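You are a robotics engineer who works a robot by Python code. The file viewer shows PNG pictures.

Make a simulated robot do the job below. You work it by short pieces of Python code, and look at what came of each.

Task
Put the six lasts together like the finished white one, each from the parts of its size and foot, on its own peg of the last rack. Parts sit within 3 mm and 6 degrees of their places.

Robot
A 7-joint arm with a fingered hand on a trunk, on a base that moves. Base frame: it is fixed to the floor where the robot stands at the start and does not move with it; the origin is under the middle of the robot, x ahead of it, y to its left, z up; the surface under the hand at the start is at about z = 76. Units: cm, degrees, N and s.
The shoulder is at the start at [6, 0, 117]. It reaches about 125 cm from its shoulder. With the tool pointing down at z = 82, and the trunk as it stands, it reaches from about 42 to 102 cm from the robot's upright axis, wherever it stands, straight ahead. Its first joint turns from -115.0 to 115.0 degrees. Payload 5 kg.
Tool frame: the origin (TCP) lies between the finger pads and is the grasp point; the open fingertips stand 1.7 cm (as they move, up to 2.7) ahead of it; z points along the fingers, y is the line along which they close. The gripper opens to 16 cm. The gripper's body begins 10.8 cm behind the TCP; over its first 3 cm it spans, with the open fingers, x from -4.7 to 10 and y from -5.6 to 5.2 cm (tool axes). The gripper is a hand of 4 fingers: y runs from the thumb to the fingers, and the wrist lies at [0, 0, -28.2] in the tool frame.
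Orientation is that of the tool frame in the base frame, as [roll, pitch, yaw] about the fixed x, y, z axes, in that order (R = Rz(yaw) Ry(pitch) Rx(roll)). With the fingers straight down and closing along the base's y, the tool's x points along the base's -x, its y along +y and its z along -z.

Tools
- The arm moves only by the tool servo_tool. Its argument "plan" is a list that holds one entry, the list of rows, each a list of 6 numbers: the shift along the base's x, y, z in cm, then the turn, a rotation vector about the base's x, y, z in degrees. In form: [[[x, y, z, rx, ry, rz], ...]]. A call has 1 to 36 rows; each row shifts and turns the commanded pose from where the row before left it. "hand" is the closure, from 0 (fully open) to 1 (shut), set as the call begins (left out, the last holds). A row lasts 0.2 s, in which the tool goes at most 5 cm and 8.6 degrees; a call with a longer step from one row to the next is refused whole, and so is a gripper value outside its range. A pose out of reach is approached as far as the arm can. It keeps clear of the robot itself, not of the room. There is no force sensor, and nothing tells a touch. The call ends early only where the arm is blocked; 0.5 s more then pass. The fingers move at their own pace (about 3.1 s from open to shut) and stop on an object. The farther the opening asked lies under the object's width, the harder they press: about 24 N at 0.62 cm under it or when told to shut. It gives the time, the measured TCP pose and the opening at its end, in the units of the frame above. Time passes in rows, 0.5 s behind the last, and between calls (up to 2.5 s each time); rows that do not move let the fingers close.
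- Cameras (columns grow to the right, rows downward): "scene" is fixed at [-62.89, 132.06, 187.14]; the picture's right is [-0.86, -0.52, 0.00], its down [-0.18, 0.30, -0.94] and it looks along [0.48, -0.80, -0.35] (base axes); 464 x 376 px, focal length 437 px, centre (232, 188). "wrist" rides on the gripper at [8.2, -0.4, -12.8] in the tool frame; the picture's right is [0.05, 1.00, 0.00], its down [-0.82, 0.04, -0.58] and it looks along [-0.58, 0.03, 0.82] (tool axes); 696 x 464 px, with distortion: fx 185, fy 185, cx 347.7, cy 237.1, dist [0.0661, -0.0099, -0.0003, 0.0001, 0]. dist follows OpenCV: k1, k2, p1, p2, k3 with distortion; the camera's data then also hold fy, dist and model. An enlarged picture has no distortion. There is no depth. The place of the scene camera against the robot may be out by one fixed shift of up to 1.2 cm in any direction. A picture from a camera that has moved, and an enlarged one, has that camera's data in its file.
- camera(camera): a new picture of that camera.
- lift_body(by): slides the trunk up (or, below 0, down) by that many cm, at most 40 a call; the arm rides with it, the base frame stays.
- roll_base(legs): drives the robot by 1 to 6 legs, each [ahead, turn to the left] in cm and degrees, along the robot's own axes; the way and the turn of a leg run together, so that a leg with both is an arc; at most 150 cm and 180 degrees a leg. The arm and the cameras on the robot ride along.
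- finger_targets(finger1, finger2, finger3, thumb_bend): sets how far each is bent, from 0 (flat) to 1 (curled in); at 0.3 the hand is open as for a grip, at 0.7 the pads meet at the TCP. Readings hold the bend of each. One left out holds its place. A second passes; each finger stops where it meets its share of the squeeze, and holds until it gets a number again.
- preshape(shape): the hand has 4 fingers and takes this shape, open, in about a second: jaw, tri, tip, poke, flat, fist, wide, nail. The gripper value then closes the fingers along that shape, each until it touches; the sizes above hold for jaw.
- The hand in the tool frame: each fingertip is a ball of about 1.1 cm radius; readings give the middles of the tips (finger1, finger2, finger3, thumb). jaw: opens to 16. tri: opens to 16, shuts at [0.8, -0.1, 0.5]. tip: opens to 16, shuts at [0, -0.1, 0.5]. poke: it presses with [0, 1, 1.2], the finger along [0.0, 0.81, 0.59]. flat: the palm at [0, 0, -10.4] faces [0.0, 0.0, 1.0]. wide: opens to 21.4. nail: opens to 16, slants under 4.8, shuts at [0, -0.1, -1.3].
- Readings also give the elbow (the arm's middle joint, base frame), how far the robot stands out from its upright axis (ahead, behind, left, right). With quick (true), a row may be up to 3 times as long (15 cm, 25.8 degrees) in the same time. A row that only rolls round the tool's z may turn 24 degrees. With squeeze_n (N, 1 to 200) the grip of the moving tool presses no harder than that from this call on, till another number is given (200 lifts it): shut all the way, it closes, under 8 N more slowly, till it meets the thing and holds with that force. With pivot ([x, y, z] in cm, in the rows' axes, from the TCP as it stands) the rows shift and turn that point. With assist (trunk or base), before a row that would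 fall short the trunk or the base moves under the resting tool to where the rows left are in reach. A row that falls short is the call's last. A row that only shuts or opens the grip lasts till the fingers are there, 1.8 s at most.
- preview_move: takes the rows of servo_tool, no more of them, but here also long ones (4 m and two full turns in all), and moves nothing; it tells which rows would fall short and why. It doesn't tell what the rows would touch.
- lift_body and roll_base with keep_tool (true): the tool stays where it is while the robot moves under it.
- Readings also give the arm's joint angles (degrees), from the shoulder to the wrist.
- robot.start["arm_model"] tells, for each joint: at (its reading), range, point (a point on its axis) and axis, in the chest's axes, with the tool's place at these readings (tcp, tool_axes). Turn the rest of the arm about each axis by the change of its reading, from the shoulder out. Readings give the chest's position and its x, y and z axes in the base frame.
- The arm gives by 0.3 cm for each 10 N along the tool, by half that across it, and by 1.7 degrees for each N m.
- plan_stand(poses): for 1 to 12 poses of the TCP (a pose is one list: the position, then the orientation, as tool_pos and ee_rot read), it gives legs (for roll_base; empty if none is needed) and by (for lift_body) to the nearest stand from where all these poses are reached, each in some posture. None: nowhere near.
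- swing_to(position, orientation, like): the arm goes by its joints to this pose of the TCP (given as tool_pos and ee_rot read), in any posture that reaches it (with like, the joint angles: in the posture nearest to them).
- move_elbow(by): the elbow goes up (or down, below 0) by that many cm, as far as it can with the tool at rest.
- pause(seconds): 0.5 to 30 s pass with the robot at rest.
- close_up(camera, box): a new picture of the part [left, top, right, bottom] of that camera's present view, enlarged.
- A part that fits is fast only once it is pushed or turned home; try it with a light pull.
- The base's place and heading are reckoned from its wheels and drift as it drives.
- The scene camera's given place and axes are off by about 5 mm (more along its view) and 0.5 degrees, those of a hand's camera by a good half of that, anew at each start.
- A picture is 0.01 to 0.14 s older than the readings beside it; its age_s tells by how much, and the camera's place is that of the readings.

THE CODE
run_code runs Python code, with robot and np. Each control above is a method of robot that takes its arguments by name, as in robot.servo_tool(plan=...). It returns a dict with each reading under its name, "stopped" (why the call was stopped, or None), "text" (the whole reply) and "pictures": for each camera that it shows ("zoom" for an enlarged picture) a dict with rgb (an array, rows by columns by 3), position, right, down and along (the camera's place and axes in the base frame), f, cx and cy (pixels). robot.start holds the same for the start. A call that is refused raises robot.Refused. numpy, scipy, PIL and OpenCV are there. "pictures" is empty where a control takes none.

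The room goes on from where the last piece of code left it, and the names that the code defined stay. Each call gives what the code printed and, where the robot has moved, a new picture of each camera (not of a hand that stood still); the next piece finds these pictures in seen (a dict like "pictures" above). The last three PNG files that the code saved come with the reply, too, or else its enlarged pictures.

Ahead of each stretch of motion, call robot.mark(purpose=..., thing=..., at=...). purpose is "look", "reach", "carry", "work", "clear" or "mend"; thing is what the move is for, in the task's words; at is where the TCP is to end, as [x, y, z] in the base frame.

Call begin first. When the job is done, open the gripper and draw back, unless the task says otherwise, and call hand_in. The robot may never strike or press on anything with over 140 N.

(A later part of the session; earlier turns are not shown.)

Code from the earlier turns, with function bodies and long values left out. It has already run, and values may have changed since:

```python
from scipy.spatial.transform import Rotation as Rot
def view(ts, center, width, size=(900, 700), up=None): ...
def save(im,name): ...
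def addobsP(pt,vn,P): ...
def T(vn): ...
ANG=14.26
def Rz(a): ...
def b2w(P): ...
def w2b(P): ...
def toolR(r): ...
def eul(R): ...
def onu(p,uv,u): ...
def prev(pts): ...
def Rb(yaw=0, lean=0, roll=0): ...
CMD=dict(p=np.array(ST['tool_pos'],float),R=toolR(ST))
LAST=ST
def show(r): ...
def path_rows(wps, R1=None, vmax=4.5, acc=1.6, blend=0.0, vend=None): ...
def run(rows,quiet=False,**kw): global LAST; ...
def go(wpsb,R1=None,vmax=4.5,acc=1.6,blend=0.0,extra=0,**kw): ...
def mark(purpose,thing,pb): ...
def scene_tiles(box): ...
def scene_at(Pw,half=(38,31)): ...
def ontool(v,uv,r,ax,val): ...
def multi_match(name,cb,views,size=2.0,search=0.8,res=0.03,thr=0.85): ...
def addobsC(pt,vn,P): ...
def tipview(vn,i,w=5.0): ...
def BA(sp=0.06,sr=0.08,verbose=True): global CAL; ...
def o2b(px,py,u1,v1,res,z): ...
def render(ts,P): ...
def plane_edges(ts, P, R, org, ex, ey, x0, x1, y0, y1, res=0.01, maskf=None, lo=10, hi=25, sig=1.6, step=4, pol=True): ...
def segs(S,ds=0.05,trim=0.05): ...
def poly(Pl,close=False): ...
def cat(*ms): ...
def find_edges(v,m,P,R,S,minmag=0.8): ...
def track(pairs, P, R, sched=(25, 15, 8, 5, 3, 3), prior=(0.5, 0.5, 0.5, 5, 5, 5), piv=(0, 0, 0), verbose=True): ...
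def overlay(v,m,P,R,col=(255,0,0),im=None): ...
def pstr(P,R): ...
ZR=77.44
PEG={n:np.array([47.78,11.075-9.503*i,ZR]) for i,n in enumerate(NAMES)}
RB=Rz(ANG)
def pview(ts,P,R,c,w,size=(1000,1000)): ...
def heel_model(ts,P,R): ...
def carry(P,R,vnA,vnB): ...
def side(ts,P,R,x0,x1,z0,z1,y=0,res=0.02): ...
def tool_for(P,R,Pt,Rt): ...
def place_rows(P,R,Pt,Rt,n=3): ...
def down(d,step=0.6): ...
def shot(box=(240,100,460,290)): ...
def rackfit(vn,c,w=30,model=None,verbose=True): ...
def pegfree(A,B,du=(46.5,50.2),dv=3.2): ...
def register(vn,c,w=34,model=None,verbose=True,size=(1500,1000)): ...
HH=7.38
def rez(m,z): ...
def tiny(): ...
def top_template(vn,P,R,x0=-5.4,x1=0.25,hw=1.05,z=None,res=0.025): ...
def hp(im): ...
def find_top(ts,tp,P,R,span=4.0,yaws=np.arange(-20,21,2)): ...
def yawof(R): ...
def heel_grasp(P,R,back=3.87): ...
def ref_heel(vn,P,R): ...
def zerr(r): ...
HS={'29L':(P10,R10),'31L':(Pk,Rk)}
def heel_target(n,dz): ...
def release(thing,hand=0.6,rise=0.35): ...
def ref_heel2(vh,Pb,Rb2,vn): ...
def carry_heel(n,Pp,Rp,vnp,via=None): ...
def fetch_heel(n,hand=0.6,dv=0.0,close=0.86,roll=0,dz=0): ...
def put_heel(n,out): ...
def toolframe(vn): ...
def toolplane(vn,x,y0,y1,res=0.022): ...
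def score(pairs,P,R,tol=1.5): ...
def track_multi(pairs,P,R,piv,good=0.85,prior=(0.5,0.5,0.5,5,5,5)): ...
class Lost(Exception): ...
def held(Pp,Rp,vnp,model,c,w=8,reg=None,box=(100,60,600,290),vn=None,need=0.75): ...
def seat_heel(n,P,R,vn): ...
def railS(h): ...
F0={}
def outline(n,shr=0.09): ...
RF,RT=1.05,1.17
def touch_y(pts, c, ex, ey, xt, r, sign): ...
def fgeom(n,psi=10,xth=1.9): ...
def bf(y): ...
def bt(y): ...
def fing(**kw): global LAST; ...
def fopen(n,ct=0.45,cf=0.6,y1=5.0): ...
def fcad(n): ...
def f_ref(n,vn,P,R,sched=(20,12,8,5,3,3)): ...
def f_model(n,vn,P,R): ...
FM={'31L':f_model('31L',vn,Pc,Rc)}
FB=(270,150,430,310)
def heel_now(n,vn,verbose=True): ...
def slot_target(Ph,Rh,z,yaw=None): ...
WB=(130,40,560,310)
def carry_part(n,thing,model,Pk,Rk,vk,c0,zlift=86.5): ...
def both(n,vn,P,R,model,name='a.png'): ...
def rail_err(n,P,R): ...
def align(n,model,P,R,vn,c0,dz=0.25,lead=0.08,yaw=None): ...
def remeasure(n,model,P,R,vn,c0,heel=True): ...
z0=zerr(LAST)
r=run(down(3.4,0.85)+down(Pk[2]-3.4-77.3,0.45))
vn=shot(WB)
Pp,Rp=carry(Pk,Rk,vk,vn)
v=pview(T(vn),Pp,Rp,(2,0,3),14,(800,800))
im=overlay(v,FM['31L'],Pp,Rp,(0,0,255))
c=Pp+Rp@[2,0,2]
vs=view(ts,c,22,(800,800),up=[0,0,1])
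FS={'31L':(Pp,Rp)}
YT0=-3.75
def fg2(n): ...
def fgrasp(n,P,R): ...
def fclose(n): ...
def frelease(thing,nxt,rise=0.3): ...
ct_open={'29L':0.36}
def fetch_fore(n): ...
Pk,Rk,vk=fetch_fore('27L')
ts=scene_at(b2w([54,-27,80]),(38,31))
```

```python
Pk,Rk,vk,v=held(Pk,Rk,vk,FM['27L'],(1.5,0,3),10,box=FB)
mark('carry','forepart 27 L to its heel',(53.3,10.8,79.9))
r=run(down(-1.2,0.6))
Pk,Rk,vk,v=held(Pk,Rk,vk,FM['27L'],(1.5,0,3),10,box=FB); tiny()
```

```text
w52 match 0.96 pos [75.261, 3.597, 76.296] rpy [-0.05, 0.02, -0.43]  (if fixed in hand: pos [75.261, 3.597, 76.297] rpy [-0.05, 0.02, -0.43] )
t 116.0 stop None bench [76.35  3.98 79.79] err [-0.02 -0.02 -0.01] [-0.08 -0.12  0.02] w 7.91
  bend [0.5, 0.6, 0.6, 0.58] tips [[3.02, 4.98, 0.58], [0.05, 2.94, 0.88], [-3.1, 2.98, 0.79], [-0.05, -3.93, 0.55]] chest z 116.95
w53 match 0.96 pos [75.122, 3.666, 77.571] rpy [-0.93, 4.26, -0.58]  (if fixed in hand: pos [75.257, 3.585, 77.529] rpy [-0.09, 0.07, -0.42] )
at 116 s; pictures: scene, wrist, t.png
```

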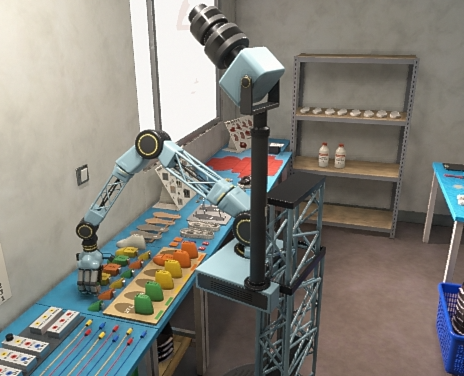

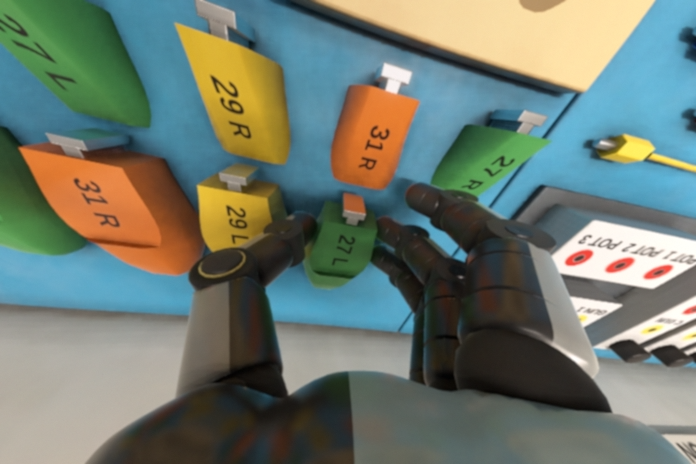

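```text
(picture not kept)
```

```python
mark('mend','grip on forepart 27 L',w2b(CMD['p']))
fing(finger2=bf(2.0),finger3=bf(2.1),thumb_bend=bt(-2.9))
Pk,Rk,vk,v=held(Pk,Rk,vk,FM['27L'],(1.5,0,3),10,box=FB); tiny()
```

```text
t 116.9 stop None bench [76.36  3.98 79.79] err [-0.01 -0.01 -0.01] [-0.08 -0.12  0.02] w 7.52
  bend [0.5, 0.58, 0.58, 0.6] tips [[3.02, 4.98, 0.58], [0.02, 3.17, 0.98], [-2.96, 3.24, 0.95], [0.05, -3.38, 0.57]] chest z 116.96
w54 match 0.94 pos [75.036, 4.001, 77.573] rpy [-2.76, 5.81, -0.94]  (if fixed in hand: pos [75.135, 3.671, 77.572] rpy [-0.94, 4.26, -0.58] )
at 117 s; pictures: scene, wrist, t.png
```

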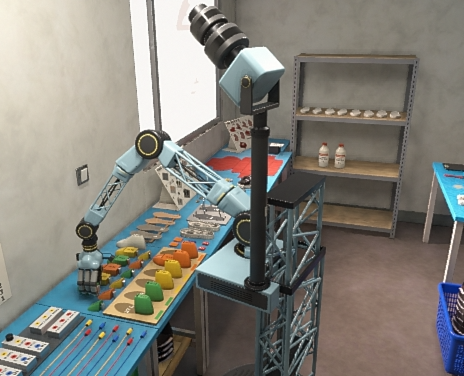

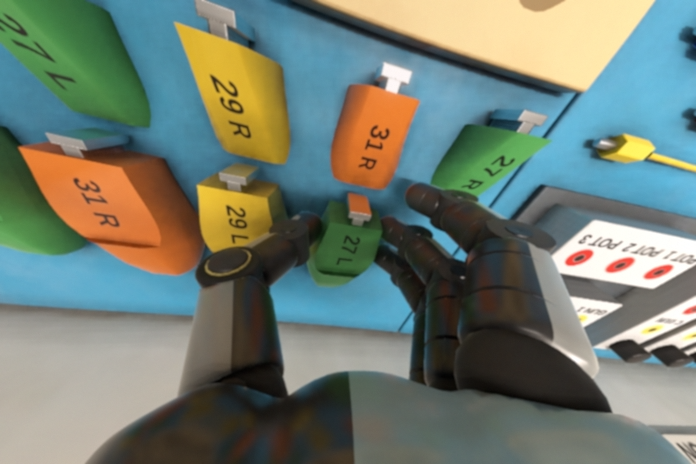

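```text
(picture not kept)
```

```python
Pk,Rk,vk=carry_part('27L','forepart 27 L to its heel',FM['27L'],Pk,Rk,vk,(1.5,0,3))
tiny()
```

```text
t 119.6 stop None bench [52.92 10.83 88.25] err [-0.1  -0.1   0.18] [-0.14 -0.3  -0.11] w 7.48
  bend [0.5, 0.58, 0.58, 0.6] tips [[3.02, 4.98, 0.58], [0.02, 3.17, 0.98], [-3.04, 3.28, 0.9], [0.05, -3.38, 0.57]] chest z 116.96
w55 match 0.97 pos [51.851, 11.005, 85.743] rpy [-0.4, 0.1, -0.24]  (if fixed in hand: pos [51.827, 10.969, 85.756] rpy [-0.07, 0.0, -0.13] )
  heel 27L match 0.89 pos [51.865, 11.018, 77.609] rpy [-0.02, -0.06, -0.04]
  rail off slot [-0.06 -0.01  0.  ]
at 120 s; pictures: scene, wrist, t.png
```

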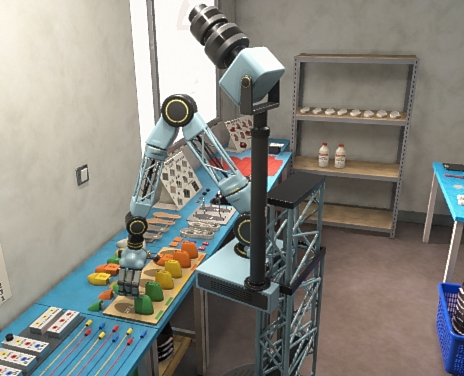

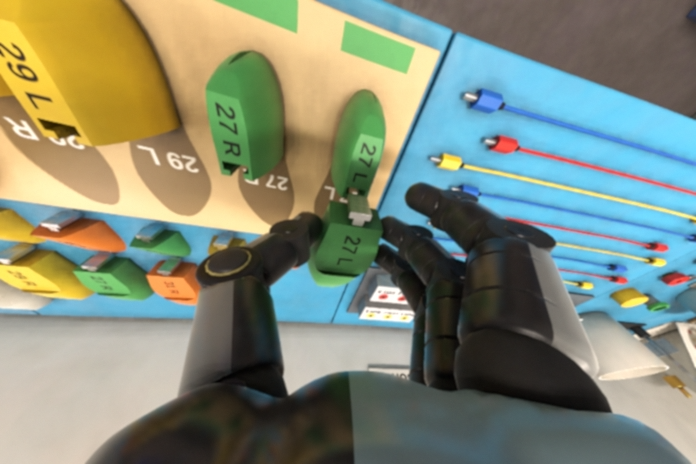

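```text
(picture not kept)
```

```python
def insert(n,model,P,R,vn,c0,zend,press=0.3):
    P,R,vn=align(n,model,P,R,vn,c0,yaw=0)
    e=rail_err(n,P,R)
    if abs(e[0]-0.08)>0.2 or abs(e[1])>0.2: P,R,vn=align(n,model,P,R,vn,c0,dz=0.2,yaw=0); e=rail_err(n,P,R)
    z0=zerr(LAST); h=P[2]-HS[n][0][2]-HH
    d=np.array([0.08-e[0],-e[1],0])*0.8
    r=run([list(b2w(d+[0,0,-0.1]))+[0,0,0]]+down(h+0.4,0.23))
    P,R,vn=remeasure(n,model,P,R,vn,c0); e=rail_err(n,P,R); h=P[2]-HS[n][0][2]-HH
    if h>-0.33: globals().update(Pk=P,Rk=R,vk=vn); raise Lost('not in')
    z0=zerr(r); d=np.clip(-e,-0.12,0.12); d[2]=-0.4
    L=P[2]-zend
    r=run([list(b2w(d))+[0,0,0]]+down(1.6,0.55),quiet=True)
    if zerr(r)-z0>0.3: show(r); globals().update(Pk=P,Rk=R,vk=vn); raise Lost('jam')
    r=run(down(L-2.0-0.6,0.9)+down(0.6+press,0.45))
    v2=shot(WB); register(v2,[52,PEG[n][1],ZR],verbose=False); Pp,Rp=carry(P,R,vn,v2); print('  seated, if fixed in hand',pstr(Pp,Rp),'z give %.2f'%(zerr(r)-z0))
    try: HS[n]=heel_now(n,v2)
    except Lost: pass
    v=pview(T(v2),Pp,Rp,(2,0,3),14,(600,600)); im=overlay(v,model,Pp,Rp,(0,0,255))
    c=Pp+Rp@[2,0,2]; ts=scene_at(c,(38,31)); vs=view(ts,c,22,(600,600),up=[0,0,1]); save(np.hstack([im,vs['rgb']]),'a.png')
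    return Pp,Rp,v2
Pk,Rk,vk=insert('27L',FM['27L'],Pk,Rk,vk,(1.5,0,3),77.6); FS['27L']=(Pk,Rk)
```

```text
shift [ 0.13  0.   -0.5 ] turn [ 0.4  -0.1   0.24]
t 120.3 stop None bench [53.19 10.94 87.57] err [ 0.04  0.01 -0.  ] [ 0.06 -0.18  0.22] w 7.48
  bend [0.5, 0.58, 0.58, 0.6] tips [[3.02, 4.98, 0.58], [0.02, 3.17, 0.98], [-3.04, 3.28, 0.9], [0.05, -3.38, 0.57]] chest z 116.96
w56 match 0.97 pos [52.038, 11.033, 85.214] rpy [0.26, -0.01, 0.31]  (if fixed in hand: pos [52.038, 11.032, 85.214] rpy [0.23, -0.05, 0.31] )
  heel 27L match 0.88 pos [51.857, 11.014, 77.609] rpy [-0.02, -0.06, -0.02]
  rail off slot [ 0.14  0.01 -0.  ] above top 0.23
t 121.4 stop None bench [53.19 10.83 86.88] err [ 0.08 -0.09  0.03] [ 0.08 -0.28  0.22] w 7.47
  bend [0.5, 0.58, 0.58, 0.6] tips [[3.02, 4.98, 0.58], [0.02, 3.17, 0.98], [-3.04, 3.28, 0.9], [0.05, -3.38, 0.57]] chest z 116.96
w57 match 0.92 pos [52.059, 11.121, 84.406] rpy [0.2, 0.28, 0.32]  (if fixed in hand: pos [52.073, 11.125, 84.391] rpy [0.21, 0.09, 0.28] )
  heel 27L match 0.86 pos [51.959, 11.075, 77.623] rpy [-0.02, -0.07, 0.36]
  rail off slot [0.06 0.04 0.  ] above top -0.60
t 124.2 stop None bench [52.88 10.96 80.12] err [-0.17  0.08  0.38] [ 0.22 -0.46  0.23] w 7.47
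  bend [0.5, 0.58, 0.58, 0.6] tips [[3.02, 4.98, 0.58], [0.02, 3.17, 0.98], [-3.04, 3.28, 0.9], [0.05, -3.38, 0.57]] chest z 116.98
  seated, if fixed in hand pos [51.858, 11.082, 77.696] rpy [0.29, 0.06, 0.35] z give 0.35
  heel 27L match 0.94 pos [51.861, 11.048, 77.591] rpy [-0.03, -0.0, 0.06]
at 124 s; pictures: scene, wrist, a.png
```

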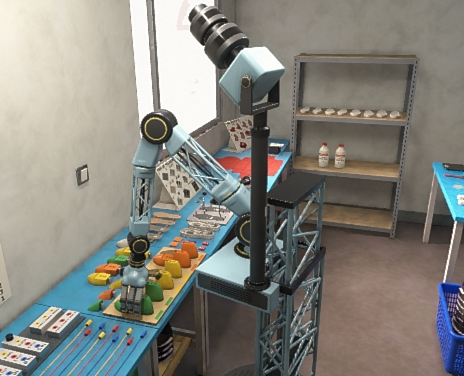

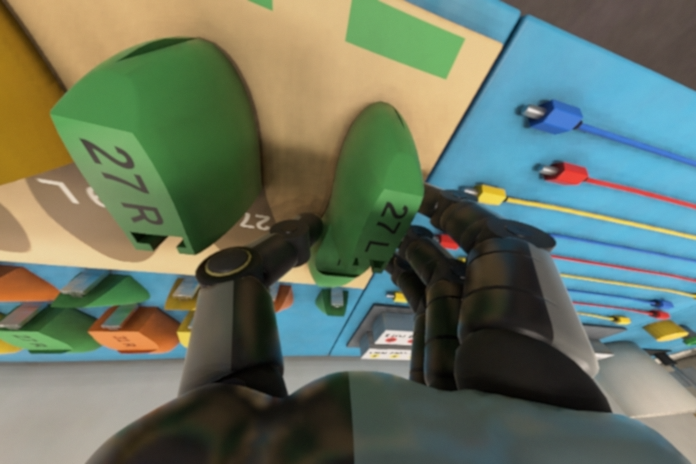

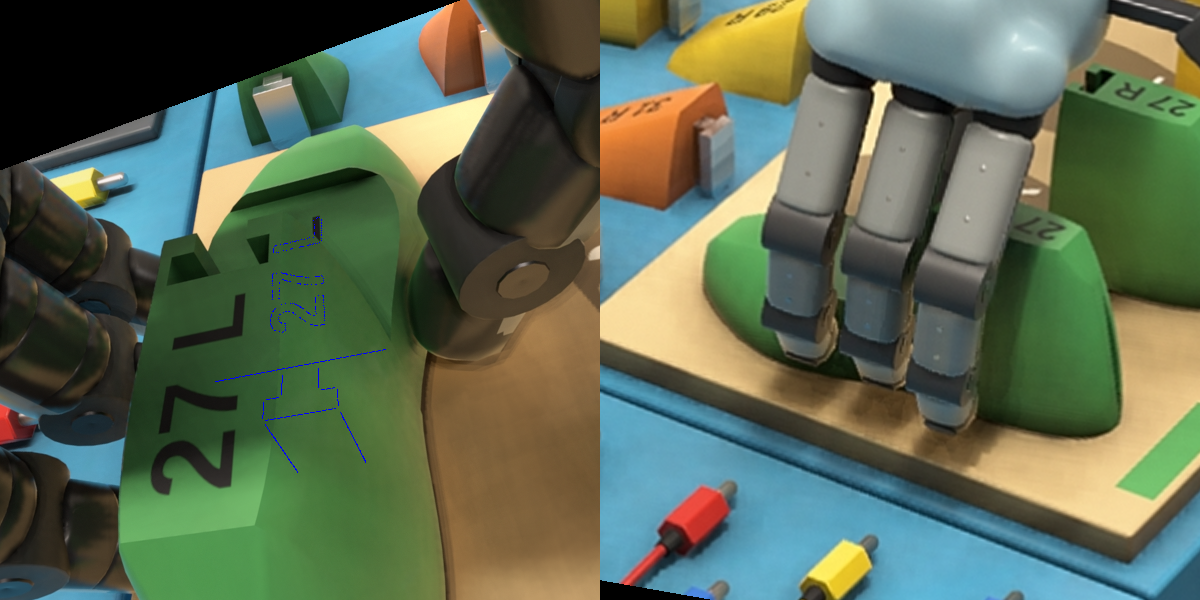

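```python
def fclose(n):
    g=fg2(n); return dict(finger2=bf(g['y2']-0.9),finger3=bf(g['y3']-0.9),thumb_bend=bt(g['yt']+0.8))
frelease('forepart 27 L','29L')
Pk,Rk,vk=fetch_fore('29L')
ts=scene_at(b2w([54,11,80]),(38,31)); save(view(ts,b2w([54,11,80]),22,(700,500),up=[0,0,1]),'a.png')
```

```text
t 125.8 stop None bench [52.88 10.97 80.1 ] err [-0.17  0.09  0.06] [ 0.   -0.4   0.21] w 8.36
  bend [0.5, 0.54, 0.53, 0.55] tips [[3.02, 4.98, 0.58], [0.04, 4.29, 0.7], [-3.0, 4.39, 0.72], [-0.01, -4.33, 0.39]] chest z 116.96
t 128.6 stop None bench [76.41 -4.56 82.36] err [-0.    0.12  0.16] [-0.23 -0.45  0.19] w 8.34
  bend [0.5, 0.54, 0.53, 0.55] tips [[3.02, 4.98, 0.58], [0.04, 4.29, 0.7], [-3.03, 4.52, 0.64], [-0.01, -4.33, 0.39]] chest z 116.93
  hover 0.93 pos [75.188, -4.865, 76.3] rpy [-0.0, 0.0, 0.9]
  tool by camera - cmd [-0.   -0.03  0.02]
t 129.9 stop None bench [76.3  -4.9  78.77] err [-0.22  0.03  0.17] [-0.08 -0.12  0.04] w 8.26
  bend [0.5, 0.54, 0.53, 0.55] tips [[3.02, 4.98, 0.58], [0.04, 4.29, 0.7], [-3.03, 4.52, 0.64], [-0.03, -4.19, 0.46]] chest z 116.93
  ref w60 0.95 pos [75.034, -4.713, 76.364] rpy [0.0, 0.01, 1.01]
t 131.0 stop None bench [76.45 -4.97 78.84] err [-0.08 -0.05  0.24] [-0.06 -0.22  0.14] w 7.69
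  bend [0.5, 0.58, 0.57, 0.6] tips [[3.02, 4.98, 0.58], [0.04, 3.53, 0.86], [-2.94, 3.63, 0.84], [-0.02, -3.62, 0.64]] chest z 116.93
w61 match 0.97 pos [75.129, -5.035, 76.309] rpy [0.09, -0.09, 1.49]  (if fixed in hand: pos [75.042, -4.89, 76.392] rpy [0.09, -0.2, 0.93] )
at 131 s; pictures: scene, wrist, a.png
```

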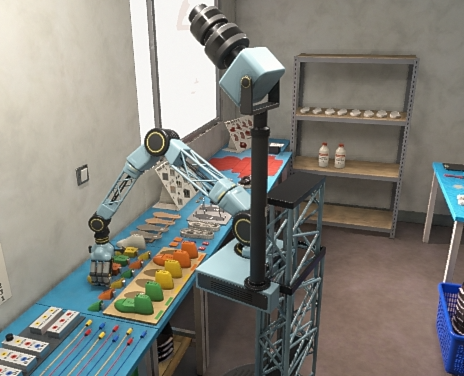

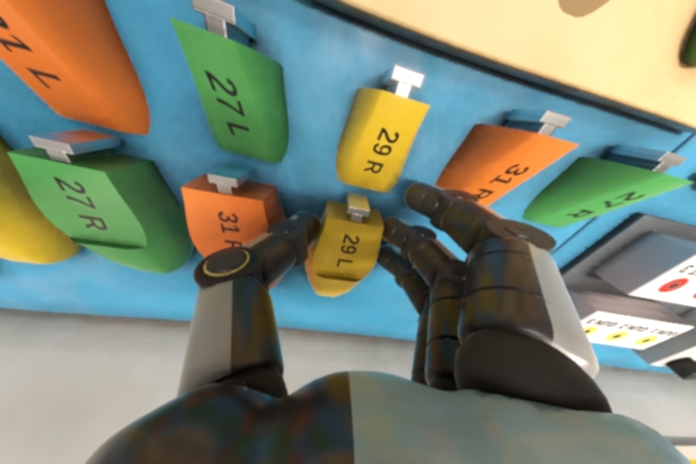

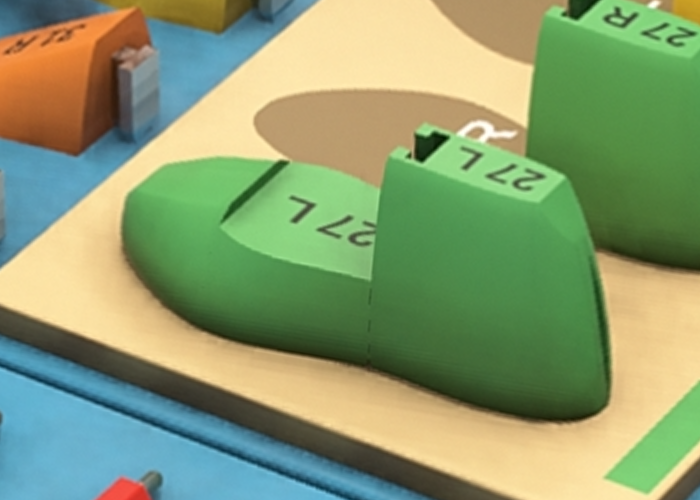

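```python
def rpy(R): return Rot.from_matrix(Rz(-ANG)@R).as_euler('xyz',degrees=True)
def lift_check(n,thing,model,P,R,vn,c0,box,dz=1.6):
    mark('carry',thing,w2b(slot_target(*HS[n],80)[0])+[1.3,0,0])
    r=run(down(-dz,0.8))
    P,R,vn,v=held(P,R,vn,model,c0,10,box=box)
    return P,R,vn
Pk,Rk,vk=lift_check('29L','forepart 29 L to its heel',FM['29L'],Pk,Rk,vk,(1.5,0,3),FB)
if abs(rpy(Rk)[1])<2.5:
    Pk,Rk,vk=carry_part('29L','forepart 29 L to its heel',FM['29L'],Pk,Rk,vk,(1.5,0,3))
tiny()
```

```text
t 131.8 stop None bench [76.46 -4.91 80.28] err [-0.07  0.02  0.08] [-0.08 -0.12  0.04] w 7.73
  bend [0.5, 0.58, 0.57, 0.6] tips [[3.02, 4.98, 0.58], [-0.04, 3.43, 0.77], [-3.0, 3.46, 0.77], [0.04, -3.7, 0.57]] chest z 116.93
w62 match 0.96 pos [75.163, -4.986, 77.869] rpy [0.43, 1.99, 1.43]  (if fixed in hand: pos [75.217, -4.962, 77.836] rpy [0.06, 0.02, 1.45] )
t 134.3 stop None bench [52.92 -7.98 88.13] err [-0.25 -0.02  0.03] [-0.11 -0.23  0.04] w 7.74
  bend [0.5, 0.58, 0.57, 0.6] tips [[3.02, 4.98, 0.58], [-0.04, 3.43, 0.77], [-2.99, 3.51, 0.72], [0.04, -3.7, 0.57]] chest z 116.93
w63 match 0.96 pos [51.762, -7.919, 85.531] rpy [-0.02, 0.86, -0.14]  (if fixed in hand: pos [51.755, -7.919, 85.533] rpy [0.08, 0.11, -0.07] )
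  heel 29L match 0.92 pos [51.866, -8.001, 77.614] rpy [0.0, -0.03, -0.24]
  rail off slot [-0.15  0.08  0.01]
at 134 s; pictures: scene, wrist, t.png
```

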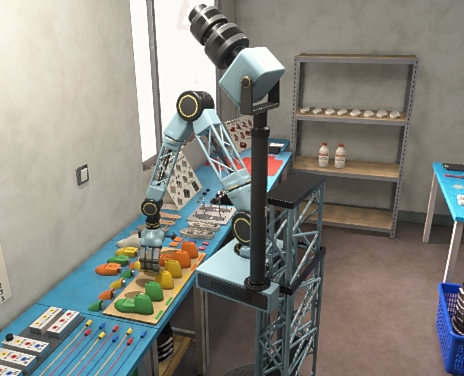

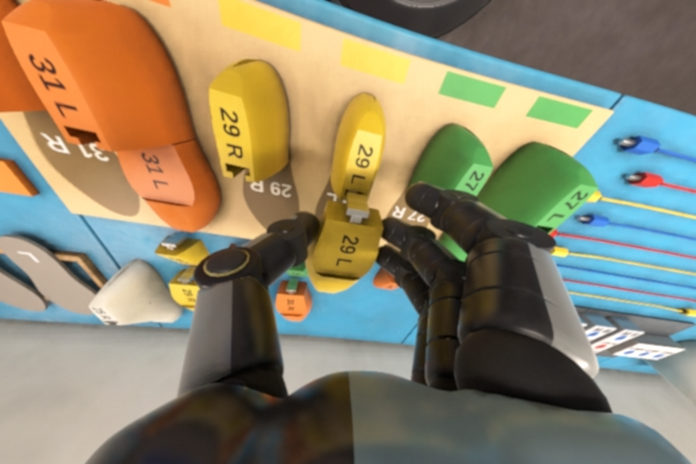

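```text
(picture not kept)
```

```python
Pk,Rk,vk=insert('29L',FM['29L'],Pk,Rk,vk,(1.5,0,3),77.6); FS['29L']=(Pk,Rk)
```

```text
shift [ 0.19 -0.08 -0.27] turn [ 0.02 -0.86  0.14]
t 135.3 stop None bench [53.15 -7.91 87.86] err [-0.21  0.14  0.02] [-0.06 -0.38  0.3 ] w 7.74
  bend [0.5, 0.58, 0.57, 0.6] tips [[3.02, 4.98, 0.58], [-0.04, 3.43, 0.77], [-2.99, 3.51, 0.72], [0.04, -3.7, 0.57]] chest z 116.93
w64 match 0.96 pos [52.017, -7.995, 85.353] rpy [0.04, 0.1, 0.19]  (if fixed in hand: pos [52.029, -7.991, 85.34] rpy [0.06, -0.03, 0.19] )
  heel 29L match 0.91 pos [51.869, -8.003, 77.615] rpy [0.0, -0.03, -0.28]
  rail off slot [0.1 0.  0. ] above top 0.36
t 136.7 stop None bench [53.18 -8.01 87.08] err [-0.17  0.04  0.1 ] [ 0.04 -0.36  0.3 ] w 7.73
  bend [0.5, 0.58, 0.58, 0.6] tips [[3.02, 4.98, 0.58], [-0.04, 3.43, 0.77], [-2.99, 3.51, 0.72], [0.04, -3.7, 0.57]] chest z 116.93
w65 match 0.96 pos [51.979, -8.028, 84.633] rpy [-0.46, 2.9, 0.16]  (if fixed in hand: pos [52.082, -8.01, 84.536] rpy [0.06, 0.1, 0.16] )
  heel 29L match 0.89 pos [51.867, -8.003, 77.612] rpy [-0.01, -0.04, -0.26]
  rail off slot [ 0.07 -0.03  0.04] above top -0.36
t 139.5 stop None bench [53.26 -7.94 80.2 ] err [-0.01  0.07  0.56] [-0.01 -0.67  0.4 ] w 7.73
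  bend [0.5, 0.58, 0.58, 0.6] tips [[3.02, 4.98, 0.58], [-0.04, 3.43, 0.77], [-2.99, 3.51, 0.72], [0.04, -3.7, 0.57]] chest z 116.91
  seated, if fixed in hand pos [51.904, -7.915, 77.743] rpy [-0.3, 2.53, 0.21] z give 0.45
  heel 29L match 0.99 pos [51.858, -7.958, 77.594] rpy [0.01, 0.04, 0.02]
at 140 s; pictures: scene, wrist, a.png
```

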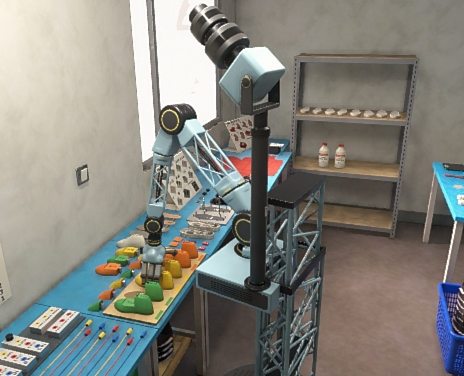

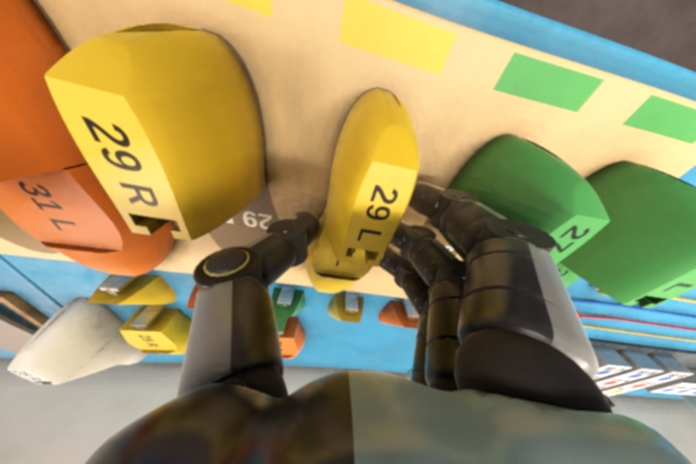

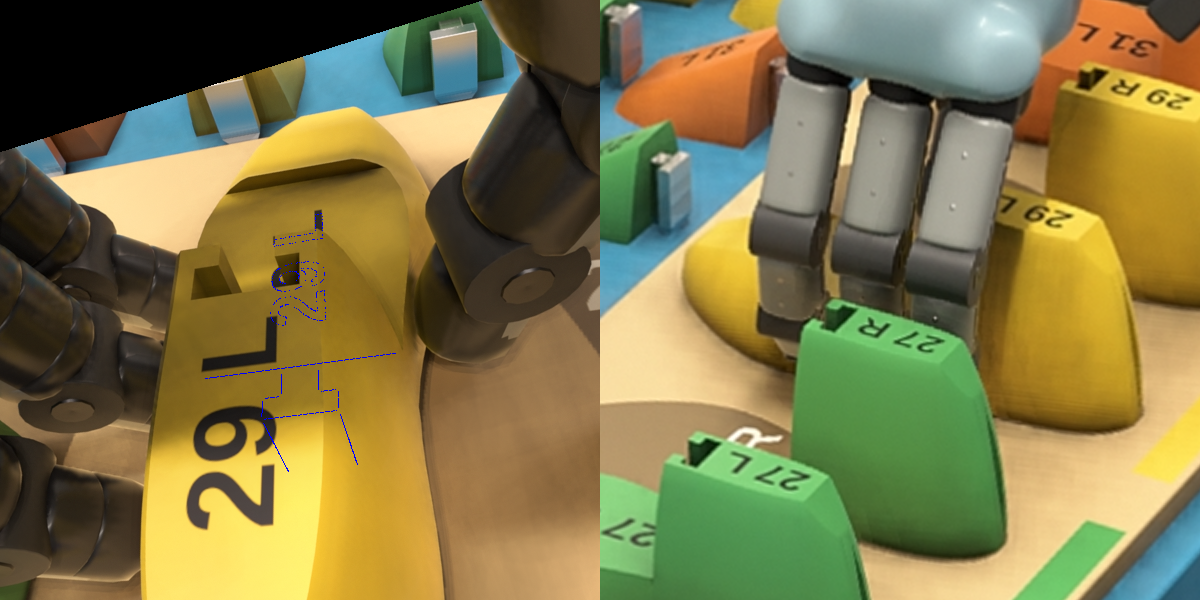

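```python
LEAD=0.04
def insert(n,model,P,R,vn,c0,zend,press=0.3):
    P,R,vn=align(n,model,P,R,vn,c0,yaw=0,lead=LEAD)
    e=rail_err(n,P,R)
    if abs(e[0]-LEAD)>0.2 or abs(e[1])>0.2: P,R,vn=align(n,model,P,R,vn,c0,dz=0.2,yaw=0,lead=LEAD); e=rail_err(n,P,R)
    z0=zerr(LAST); h=P[2]-HS[n][0][2]-HH
    d=np.array([LEAD-e[0],-e[1],0])*0.8
    r=run([list(b2w(d+[0,0,-0.1]))+[0,0,0]]+down(h+0.4,0.23))
    P,R,vn=remeasure(n,model,P,R,vn,c0); e=rail_err(n,P,R); h=P[2]-HS[n][0][2]-HH
    if h>-0.33 or np.abs(rpy(R)[:2]).max()>3.5: globals().update(Pk=P,Rk=R,vk=vn); raise Lost('not in')
    z0=zerr(r); L=P[2]-zend
    Pt,Rt=slot_target(*HS[n],P[2]-0.4,0); first=place_rows(P,R,Pt,Rt,1)
    r=run(first+down(1.6,0.55),quiet=True)
    if zerr(r)-z0>0.3: show(r); globals().update(Pk=P,Rk=R,vk=vn); raise Lost('jam')
    r=run(down(L-2.0-0.6,0.9)+down(0.6+press,0.45))
    v2=shot(WB); register(v2,[52,PEG[n][1],ZR],verbose=False); Pp,Rp=carry(P,R,vn,v2); print('  seated, if fixed in hand',pstr(Pp,Rp),'z give %.2f'%(zerr(r)-z0))
    try: HS[n]=heel_now(n,v2)
    except Lost: pass
    v=pview(T(v2),Pp,Rp,(2,0,3),14,(500,500)); im=overlay(v,model,Pp,Rp,(0,0,255))
    c=Pp+Rp@[2,0,2]; ts=scene_at(c,(38,31)); vs=view(ts,c,22,(500,500),up=[0,0,1]); save(np.hstack([im,vs['rgb']]),'a.png')
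    return Pp,Rp,v2
def get_fore(prev,n):
    frelease('forepart %s %s'%(prev[:2],prev[2]),n)
    P,R,vn=fetch_fore(n); th='forepart %s %s to its heel'%(n[:2],n[2])
    ts=scene_at(b2w([54,PEG[prev][1],80]),(38,31)); save(view(ts,b2w([54,PEG[prev][1],80]),22,(600,450),up=[0,0,1]),'a.png')
    P,R,vn=lift_check(n,th,FM[n],P,R,vn,(1.5,0,3),FB); globals().update(Pk=P,Rk=R,vk=vn)
    if abs(rpy(R)[1])>3: raise Lost('sag')
    return carry_part(n,th,FM[n],P,R,vn,(1.5,0,3))
Pk,Rk,vk=get_fore('29L','31R')
```

```text
t 141.1 stop None bench [53.21 -7.94 80.02] err [-0.06  0.07  0.08] [-0.06 -0.38  0.2 ] w 8.37
  bend [0.5, 0.52, 0.51, 0.55] tips [[3.02, 4.98, 0.58], [0.0, 4.62, 0.69], [-3.01, 4.94, 0.59], [0.08, -4.41, 0.55]] chest z 117.05
t 143.7 stop None bench [ 76.18 -13.6   82.26] err [-0.15 -0.06  0.06] [ 0.23 -0.16  0.08] w 8.35
  bend [0.5, 0.52, 0.51, 0.55] tips [[3.02, 4.98, 0.58], [0.0, 4.62, 0.69], [-3.01, 4.94, 0.59], [-0.05, -4.24, 0.52]] chest z 117.09
  hover 0.58 pos [75.095, -13.623, 76.307] rpy [-0.0, 0.0, 2.82]
Traceback (most recent call last):
  File "code73", line 30, in <module>
    Pk,Rk,vk=get_fore('29L','31R')
             ~~~~~~~~^^^^^^^^^^^^^
  File "code73", line 25, in get_fore
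    P,R,vn=fetch_fore(n); th='forepart %s %s to its heel'%(n[:2],n[2])
           ~~~~~~~~~~^^^
  File "code65", line 28, in fetch_fore
    if s<0.75: save(overlay(v,fcad(n),Pb,Rb2),'a.png'); raise Lost(vh)
                                                        ^^^^^^^^^^^^^^
Lost: w67
at 144 s; pictures: scene, wrist, a.png
```

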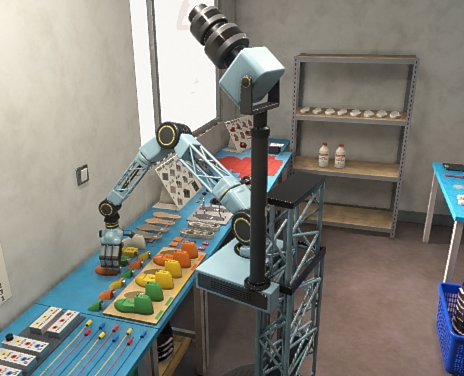

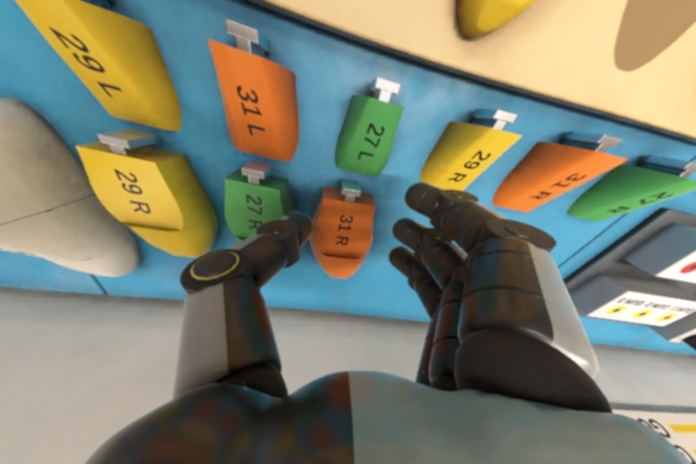

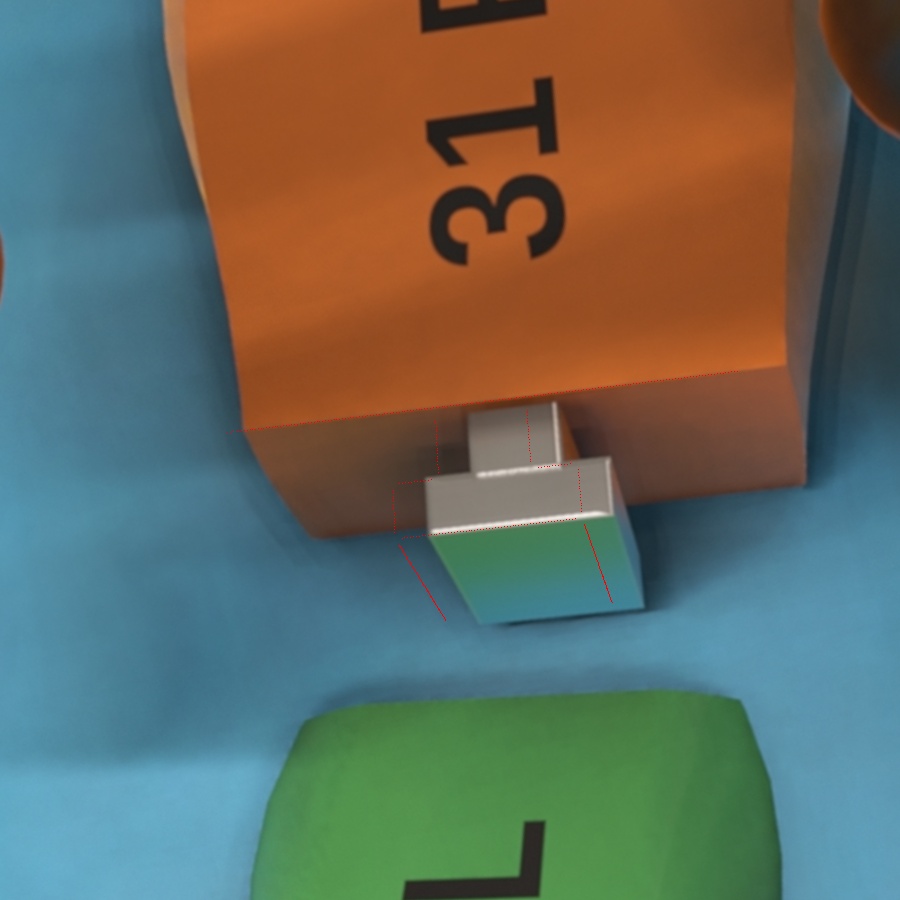

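```python
vh=shot((60,100,430,290))
def f_find(n,vn,P,R,span=(0,-.3,.3,-.6,.6,-.9)):
    v=pview(T(vn),P,R,(0,0,2.5),8,(900,900)); best=None
    for dy in span:
        s,Pb,Rb2=track_multi([(v,fcad(n),3)],P+R@[0,dy,0],R,(0,0,3),prior=(.3,.3,.08,.03,.03,2),good=0.8)
        if best is None or s>best[0]: best=(s,Pb,Rb2)
        if s>0.8: break
    print('  found',n,'%.2f'%best[0],pstr(*best[1:])); return best
for n,dy in(('31R',-.65),('27R',0),('29R',0)):
    s,Pb,Rb2=f_find(n,vh,F0[n][0]+RB@[0,dy,0],F0[n][1],(0,)); 
    if s>0.7: F0[n]=(Pb,Rb2)
def room(n,m,xth=1.9):
    g=fgeom(n,10,xth); Lp,_=outline(m,0.03); (P,R),(Pm,Rm)=F0[n],F0[m]
    L=((np.c_[Lp,np.zeros(len(Lp))]@Rm.T+Pm-P)@R)[:,:2]; yn,_=touch_y(L,g['c'],g['ex'],g['ey'],0,RT,1); return g['yt']-yn
print(room('31R','27R'),room('31R','27R',1.6),room('27R','29R'))
save(toolplane(vh,0,-8,0),'a.png')
```

```text
found 31R 0.86 pos [75.111, -13.902, 76.301] rpy [-0.0, -0.0, 2.85]
  found 27R 0.95 pos [75.242, -21.937, 76.346] rpy [0.0, -0.0, 0.04]
  found 29R 0.95 pos [75.136, -30.563, 76.37] rpy [0.0, -0.0, 0.08]
0.3669873089794238 0.5195978700169857 1.0489261692429874
at 144 s; pictures: a.png
```

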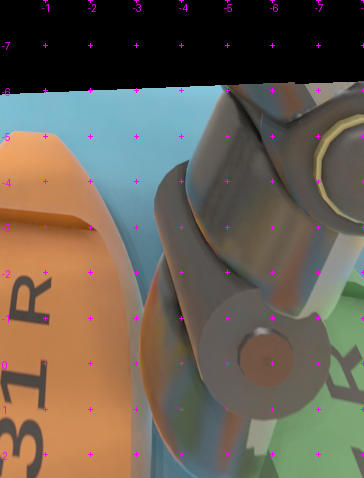

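```python
XTH=1.75
def fg2(n):
    g=dict(fgeom(n,10,XTH)); d=YT0-g['yt']; g['c']=g['c']-d*g['ey']
    for k in('y2','y3','yt'): g[k]=g[k]+d
    return g
def grab_fore(n,vh,Pb,Rb2,ct):
    global YT0
    YT0=LAST['fingertips'][3][1]+ct
    mh=f_model(n,vh,Pb,Rb2); g2,Rg2=fgrasp(n,Pb,Rb2); c=w2b(CMD['p'])
    e=w2b(toolframe(vh)[0]-CMD['p']); print('  tool by camera - cmd',e,'go',g2-c); g2[1]-=e[1]
    r=go([(g2[0],g2[1],81.2),g2],Rg2,vmax=1.4,acc=0.8,blend=0.4)
    if zerr(r)>0.35: raise Lost('blocked')
    vn=shot(FB)
    v=pview(T(vn),Pb,Rb2,(1.5,0,3),10); s_,Pc,Rc=track_multi([(v,mh,3)],Pb,Rb2,(1,0,3),prior=(.3,.3,.3,.05,.05,2))
    if s_<0.75: raise Lost(vn)
    Pc,Rc,v=f_ref(n,vn,Pc,Rc,(5,3,3)); FM[n]=f_model(n,vn,Pc,Rc)
    fing(**fclose(n))
    P,R,vn=held(Pc,Rc,vn,FM[n],(1.5,0,3),10,box=FB)[:3]; th='forepart %s %s to its heel'%(n[:2],n[2])
    P,R,vn=lift_check(n,th,FM[n],P,R,vn,(1.5,0,3),FB); globals().update(Pk=P,Rk=R,vk=vn)
    if abs(rpy(R)[1])>3: raise Lost('sag')
    return carry_part(n,th,FM[n],P,R,vn,(1.5,0,3))
Pk,Rk,vk=grab_fore('31R',vh,*F0['31R'],0.15); tiny()
```

```text
tool by camera - cmd [-0.04 -0.1   0.01] go [-0.07 -0.22 -3.6 ]
t 145.0 stop None bench [ 76.1  -13.63  78.75] err [-0.16  0.02  0.15] [-0.35 -0.28 -0.01] w 8.27
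  bend [0.5, 0.52, 0.51, 0.55] tips [[3.02, 4.98, 0.58], [0.0, 4.62, 0.69], [-3.01, 4.94, 0.59], [0.01, -4.29, 0.35]] chest z 117.09
  ref w69 0.94 pos [75.092, -13.836, 76.351] rpy [-0.02, -0.01, 2.82]
t 146.3 stop None bench [ 76.14 -13.74  78.84] err [-0.12 -0.08  0.24] [-0.23 -0.36 -0.11] w 7.34
  bend [0.5, 0.55, 0.55, 0.61] tips [[3.02, 4.98, 0.58], [-0.03, 4.07, 0.73], [-2.99, 3.98, 0.83], [0.06, -3.3, 0.6]] chest z 117.09
w70 match 0.97 pos [75.06, -13.247, 76.322] rpy [-0.69, -0.39, -0.04]  (if fixed in hand: pos [75.053, -13.96, 76.436] rpy [0.22, -0.24, 2.76] )
t 147.0 stop None bench [ 76.16 -13.66  80.25] err [-0.1  -0.01  0.05] [-0.47 -0.21 -0.11] w 7.31
  bend [0.5, 0.54, 0.55, 0.6] tips [[3.02, 4.98, 0.58], [-0.03, 4.07, 0.73], [-3.0, 4.14, 0.77], [0.02, -3.27, 0.41]] chest z 117.08
w71 match 0.97 pos [75.055, -13.093, 77.764] rpy [-2.27, 1.61, 0.1]  (if fixed in hand: pos [75.119, -13.082, 77.69] rpy [-0.8, -0.09, -0.01] )
t 150.4 stop None bench [ 52.83 -37.25  88.1 ] err [ 0.01 -0.12 -0.07] [-0.49  0.06  0.14] w 7.32
  bend [0.5, 0.54, 0.55, 0.6] tips [[3.02, 4.98, 0.58], [-0.03, 4.07, 0.73], [-3.0, 4.14, 0.77], [0.01, -3.24, 0.36]] chest z 117.08
w72 match 0.97 pos [51.708, -36.606, 85.731] rpy [-0.3, 0.7, 0.3]  (if fixed in hand: pos [51.697, -36.612, 85.731] rpy [-0.1, 0.18, 0.31] )
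  heel 31R match 0.81 pos [51.655, -36.479, 77.59] rpy [-0.01, 0.01, 0.13]
  rail off slot [ 0.   -0.13  0.01]
at 150 s; pictures: scene, wrist, t.png
```

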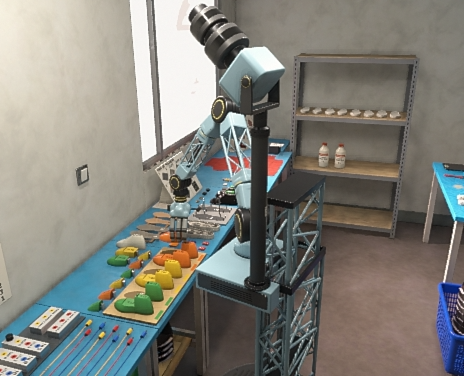

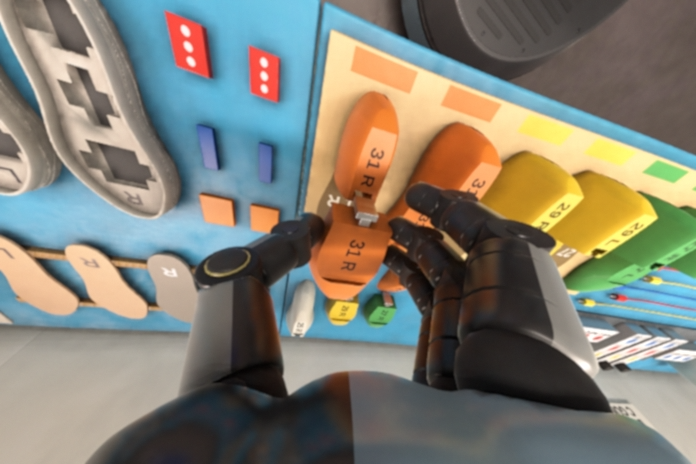

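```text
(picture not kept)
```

```python
Pk,Rk,vk=insert('31R',FM['31R'],Pk,Rk,vk,(1.5,0,3),77.6); FS['31R']=(Pk,Rk)
```

```text
shift [ 0.01  0.11 -0.5 ] turn [ 0.3 -0.7 -0.3]
t 151.2 stop None bench [ 52.8  -37.07  87.55] err [-0.03 -0.05 -0.12] [-0.1  -0.01  0.05] w 7.32
  bend [0.5, 0.54, 0.55, 0.6] tips [[3.02, 4.98, 0.58], [-0.03, 4.07, 0.73], [-3.0, 4.14, 0.77], [0.01, -3.24, 0.36]] chest z 117.08
w73 match 0.97 pos [51.681, -36.427, 85.199] rpy [0.17, 0.08, -0.16]  (if fixed in hand: pos [51.691, -36.423, 85.189] rpy [0.23, -0.09, -0.16] )
  heel 31R match 0.75 pos [51.65, -36.467, 77.599] rpy [-0.01, -0.0, 0.16]
  rail off slot [-0.02  0.04  0.  ] above top 0.22
t 152.4 stop None bench [ 52.85 -37.22  86.93] err [-0.02 -0.16 -0.02] [-0.1  -0.01  0.05] w 7.32
  bend [0.5, 0.54, 0.55, 0.6] tips [[3.02, 4.98, 0.58], [-0.03, 4.07, 0.73], [-3.0, 4.14, 0.77], [0.01, -3.24, 0.36]] chest z 117.08
w74 match 0.94 pos [51.735, -36.478, 84.491] rpy [0.28, 0.05, -0.18]  (if fixed in hand: pos [51.745, -36.477, 84.479] rpy [0.25, -0.01, -0.19] )
  heel 31R match 0.76 pos [51.616, -36.482, 77.594] rpy [0.01, 0.02, 0.04]
  rail off slot [0.07 0.01 0.  ] above top -0.48
  shift [-0.07  0.01 -0.4 ] turn [-0.28 -0.05  0.18]
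t 155.2 stop None bench [ 52.79 -36.97  79.99] err [-0.01  0.07  0.23] [-0.05 -0.32  0.16] w 7.3
  bend [0.5, 0.54, 0.55, 0.6] tips [[3.02, 4.98, 0.58], [-0.03, 4.07, 0.73], [-3.0, 4.14, 0.77], [0.01, -3.24, 0.36]] chest z 117.1
  seated, if fixed in hand pos [51.683, -36.406, 77.865] rpy [0.1, -0.34, 0.11] z give 0.25
  heel 31R match 0.97 pos [51.638, -36.442, 77.837] rpy [-0.01, -0.2, -0.15]
at 155 s; pictures: scene, wrist, a.png
```

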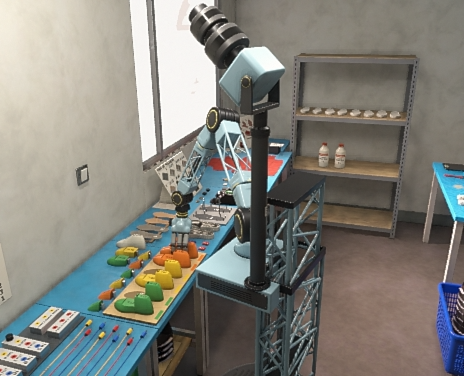

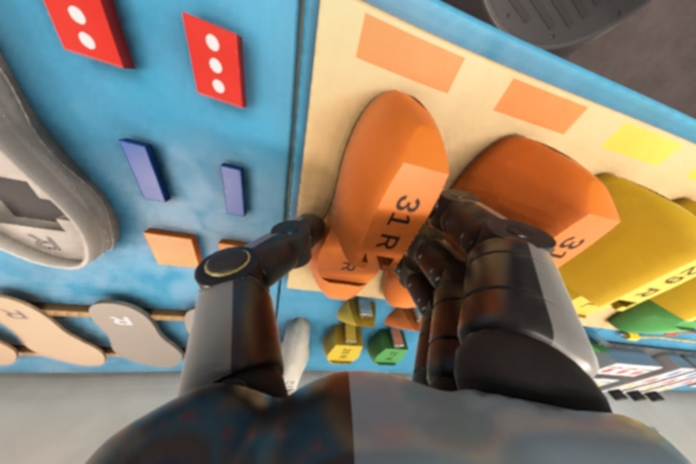

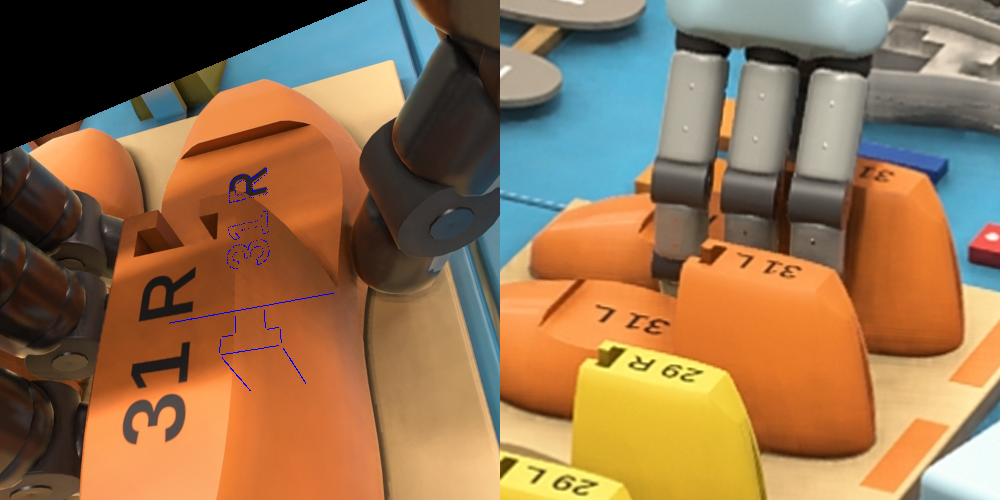

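```python
HS['31R']=(HS['31R'][0]-[0,0,0.24],HS['31R'][1])
def hover_fore(n):
    global YT0
    YT0=LAST['fingertips'][3][1]+0.3
    P,R=F0[n]; g,Rg=fgrasp(n,P,R); c=w2b(CMD['p'])
    mark('reach','forepart %s %s'%(n[:2],n[2]),g)
    rows=path_rows([b2w(p) for p in [(c[0],c[1],88.3),(g[0]-1.5,g[1]+(c[1]-g[1])*0.08,87),(g[0],g[1],82.2)]],None,4.5,1.3,blend=[2.5,4])
    rv=Rot.from_matrix(Rg@CMD['R'].T).as_rotvec(degrees=True); k0=4
    for i in range(k0,len(rows)): rows[i][3:]=list(rv/(len(rows)-k0))
    r=run(rows); vh=shot((150,100,430,290))
    s,Pb,Rb2=f_find(n,vh,P,R)
    if s<0.75: raise Lost(vh)
    F0[n]=(Pb,Rb2); return vh
XTH=1.9; YT0=-3.75
frelease('forepart 31 R','27R')
vh=hover_fore('27R')
s,Pb,Rb2=f_find('29R',vh,*F0['29R']); rm=room('27R','29R'); print('room',rm)
ts=scene_at(b2w([54,-30,80]),(38,31)); save(view(ts,b2w([54,-28,80]),26,(700,500),up=[0,0,1]),'a.png')
Pk,Rk,vk=grab_fore('27R',vh,*F0['27R'],0.3)
```

```text
t 156.9 stop None bench [ 52.74 -36.94  80.15] err [-0.07  0.11  0.09] [-0.07 -0.22  0.16] w 8.36
  bend [0.5, 0.52, 0.51, 0.55] tips [[3.02, 4.98, 0.58], [0.05, 4.56, 0.58], [-2.96, 4.81, 0.64], [-0.02, -4.28, 0.4]] chest z 117.08
t 159.8 stop None bench [ 76.54 -21.56  82.16] err [ 0.02  0.11 -0.04] [ 0.17 -0.38  0.4 ] w 8.3
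  bend [0.5, 0.52, 0.51, 0.55] tips [[3.02, 4.98, 0.58], [0.05, 4.56, 0.58], [-2.99, 4.94, 0.69], [-0.02, -4.28, 0.4]] chest z 117.12
  found 27R 0.86 pos [75.26, -22.306, 76.459] rpy [0.0, 0.0, 1.33]
  found 29R 0.95 pos [75.112, -30.7, 76.439] rpy [0.0, -0.0, -0.07]
room 0.7045622404437282
  tool by camera - cmd [ 0.01 -0.06  0.14] go [ 0.01 -0.34 -3.6 ]
t 161.0 stop None bench [ 76.42 -21.9   78.69] err [-0.11  0.04  0.09] [-0.12 -0.43  0.11] w 8.28
  bend [0.5, 0.52, 0.51, 0.55] tips [[3.02, 4.98, 0.58], [0.05, 4.56, 0.58], [-2.99, 4.94, 0.69], [-0.02, -4.28, 0.4]] chest z 117.12
  ref w77 0.90 pos [75.279, -22.288, 76.44] rpy [-0.01, -0.02, 1.52]
t 162.3 stop None bench [ 76.44 -21.87  78.73] err [-0.09  0.07  0.13] [-0.04 -0.31  0.31] w 7.46
  bend [0.5, 0.57, 0.58, 0.59] tips [[3.02, 4.98, 0.58], [0.04, 3.47, 0.8], [-2.96, 3.42, 0.75], [0.04, -3.39, 0.38]] chest z 117.12
w78 match 0.97 pos [75.332, -21.683, 76.401] rpy [-0.25, -0.12, -2.31]  (if fixed in hand: pos [75.256, -22.24, 76.458] rpy [0.14, -0.04, 1.53] )
t 163.2 stop None bench [ 76.42 -22.04  80.2 ] err [-0.11 -0.1   0.  ] [-0.14 -0.33  0.21] w 7.47
  bend [0.5, 0.57, 0.58, 0.59] tips [[3.02, 4.98, 0.58], [0.04, 3.47, 0.8], [-3.07, 3.47, 0.82], [0.04, -3.39, 0.38]] chest z 117.11
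w79 match 0.97 pos [75.179, -21.596, 77.928] rpy [-1.51, 1.77, -2.45]  (if fixed in hand: pos [75.245, -21.589, 77.848] rpy [-0.27, -0.02, -2.41] )
t 166.0 stop None bench [53.06  1.16 87.97] err [-0.19 -0.03 -0.06] [-0.24 -0.08  0.29] w 7.46
  bend [0.5, 0.57, 0.58, 0.59] tips [[3.02, 4.98, 0.58], [0.04, 3.47, 0.8], [-3.07, 3.47, 0.82], [0.04, -3.39, 0.38]] chest z 117.12
w80 match 0.97 pos [51.949, 1.511, 85.599] rpy [-0.16, 0.56, -0.17]  (if fixed in hand: pos [51.894, 1.481, 85.642] rpy [-0.17, 0.29, -0.04] )
  heel 27R match 0.84 pos [51.943, 1.547, 77.612] rpy [0.0, -0.02, 0.11]
  rail off slot [-0.04 -0.03  0.01]
at 166 s; pictures: scene, wrist, a.png
```

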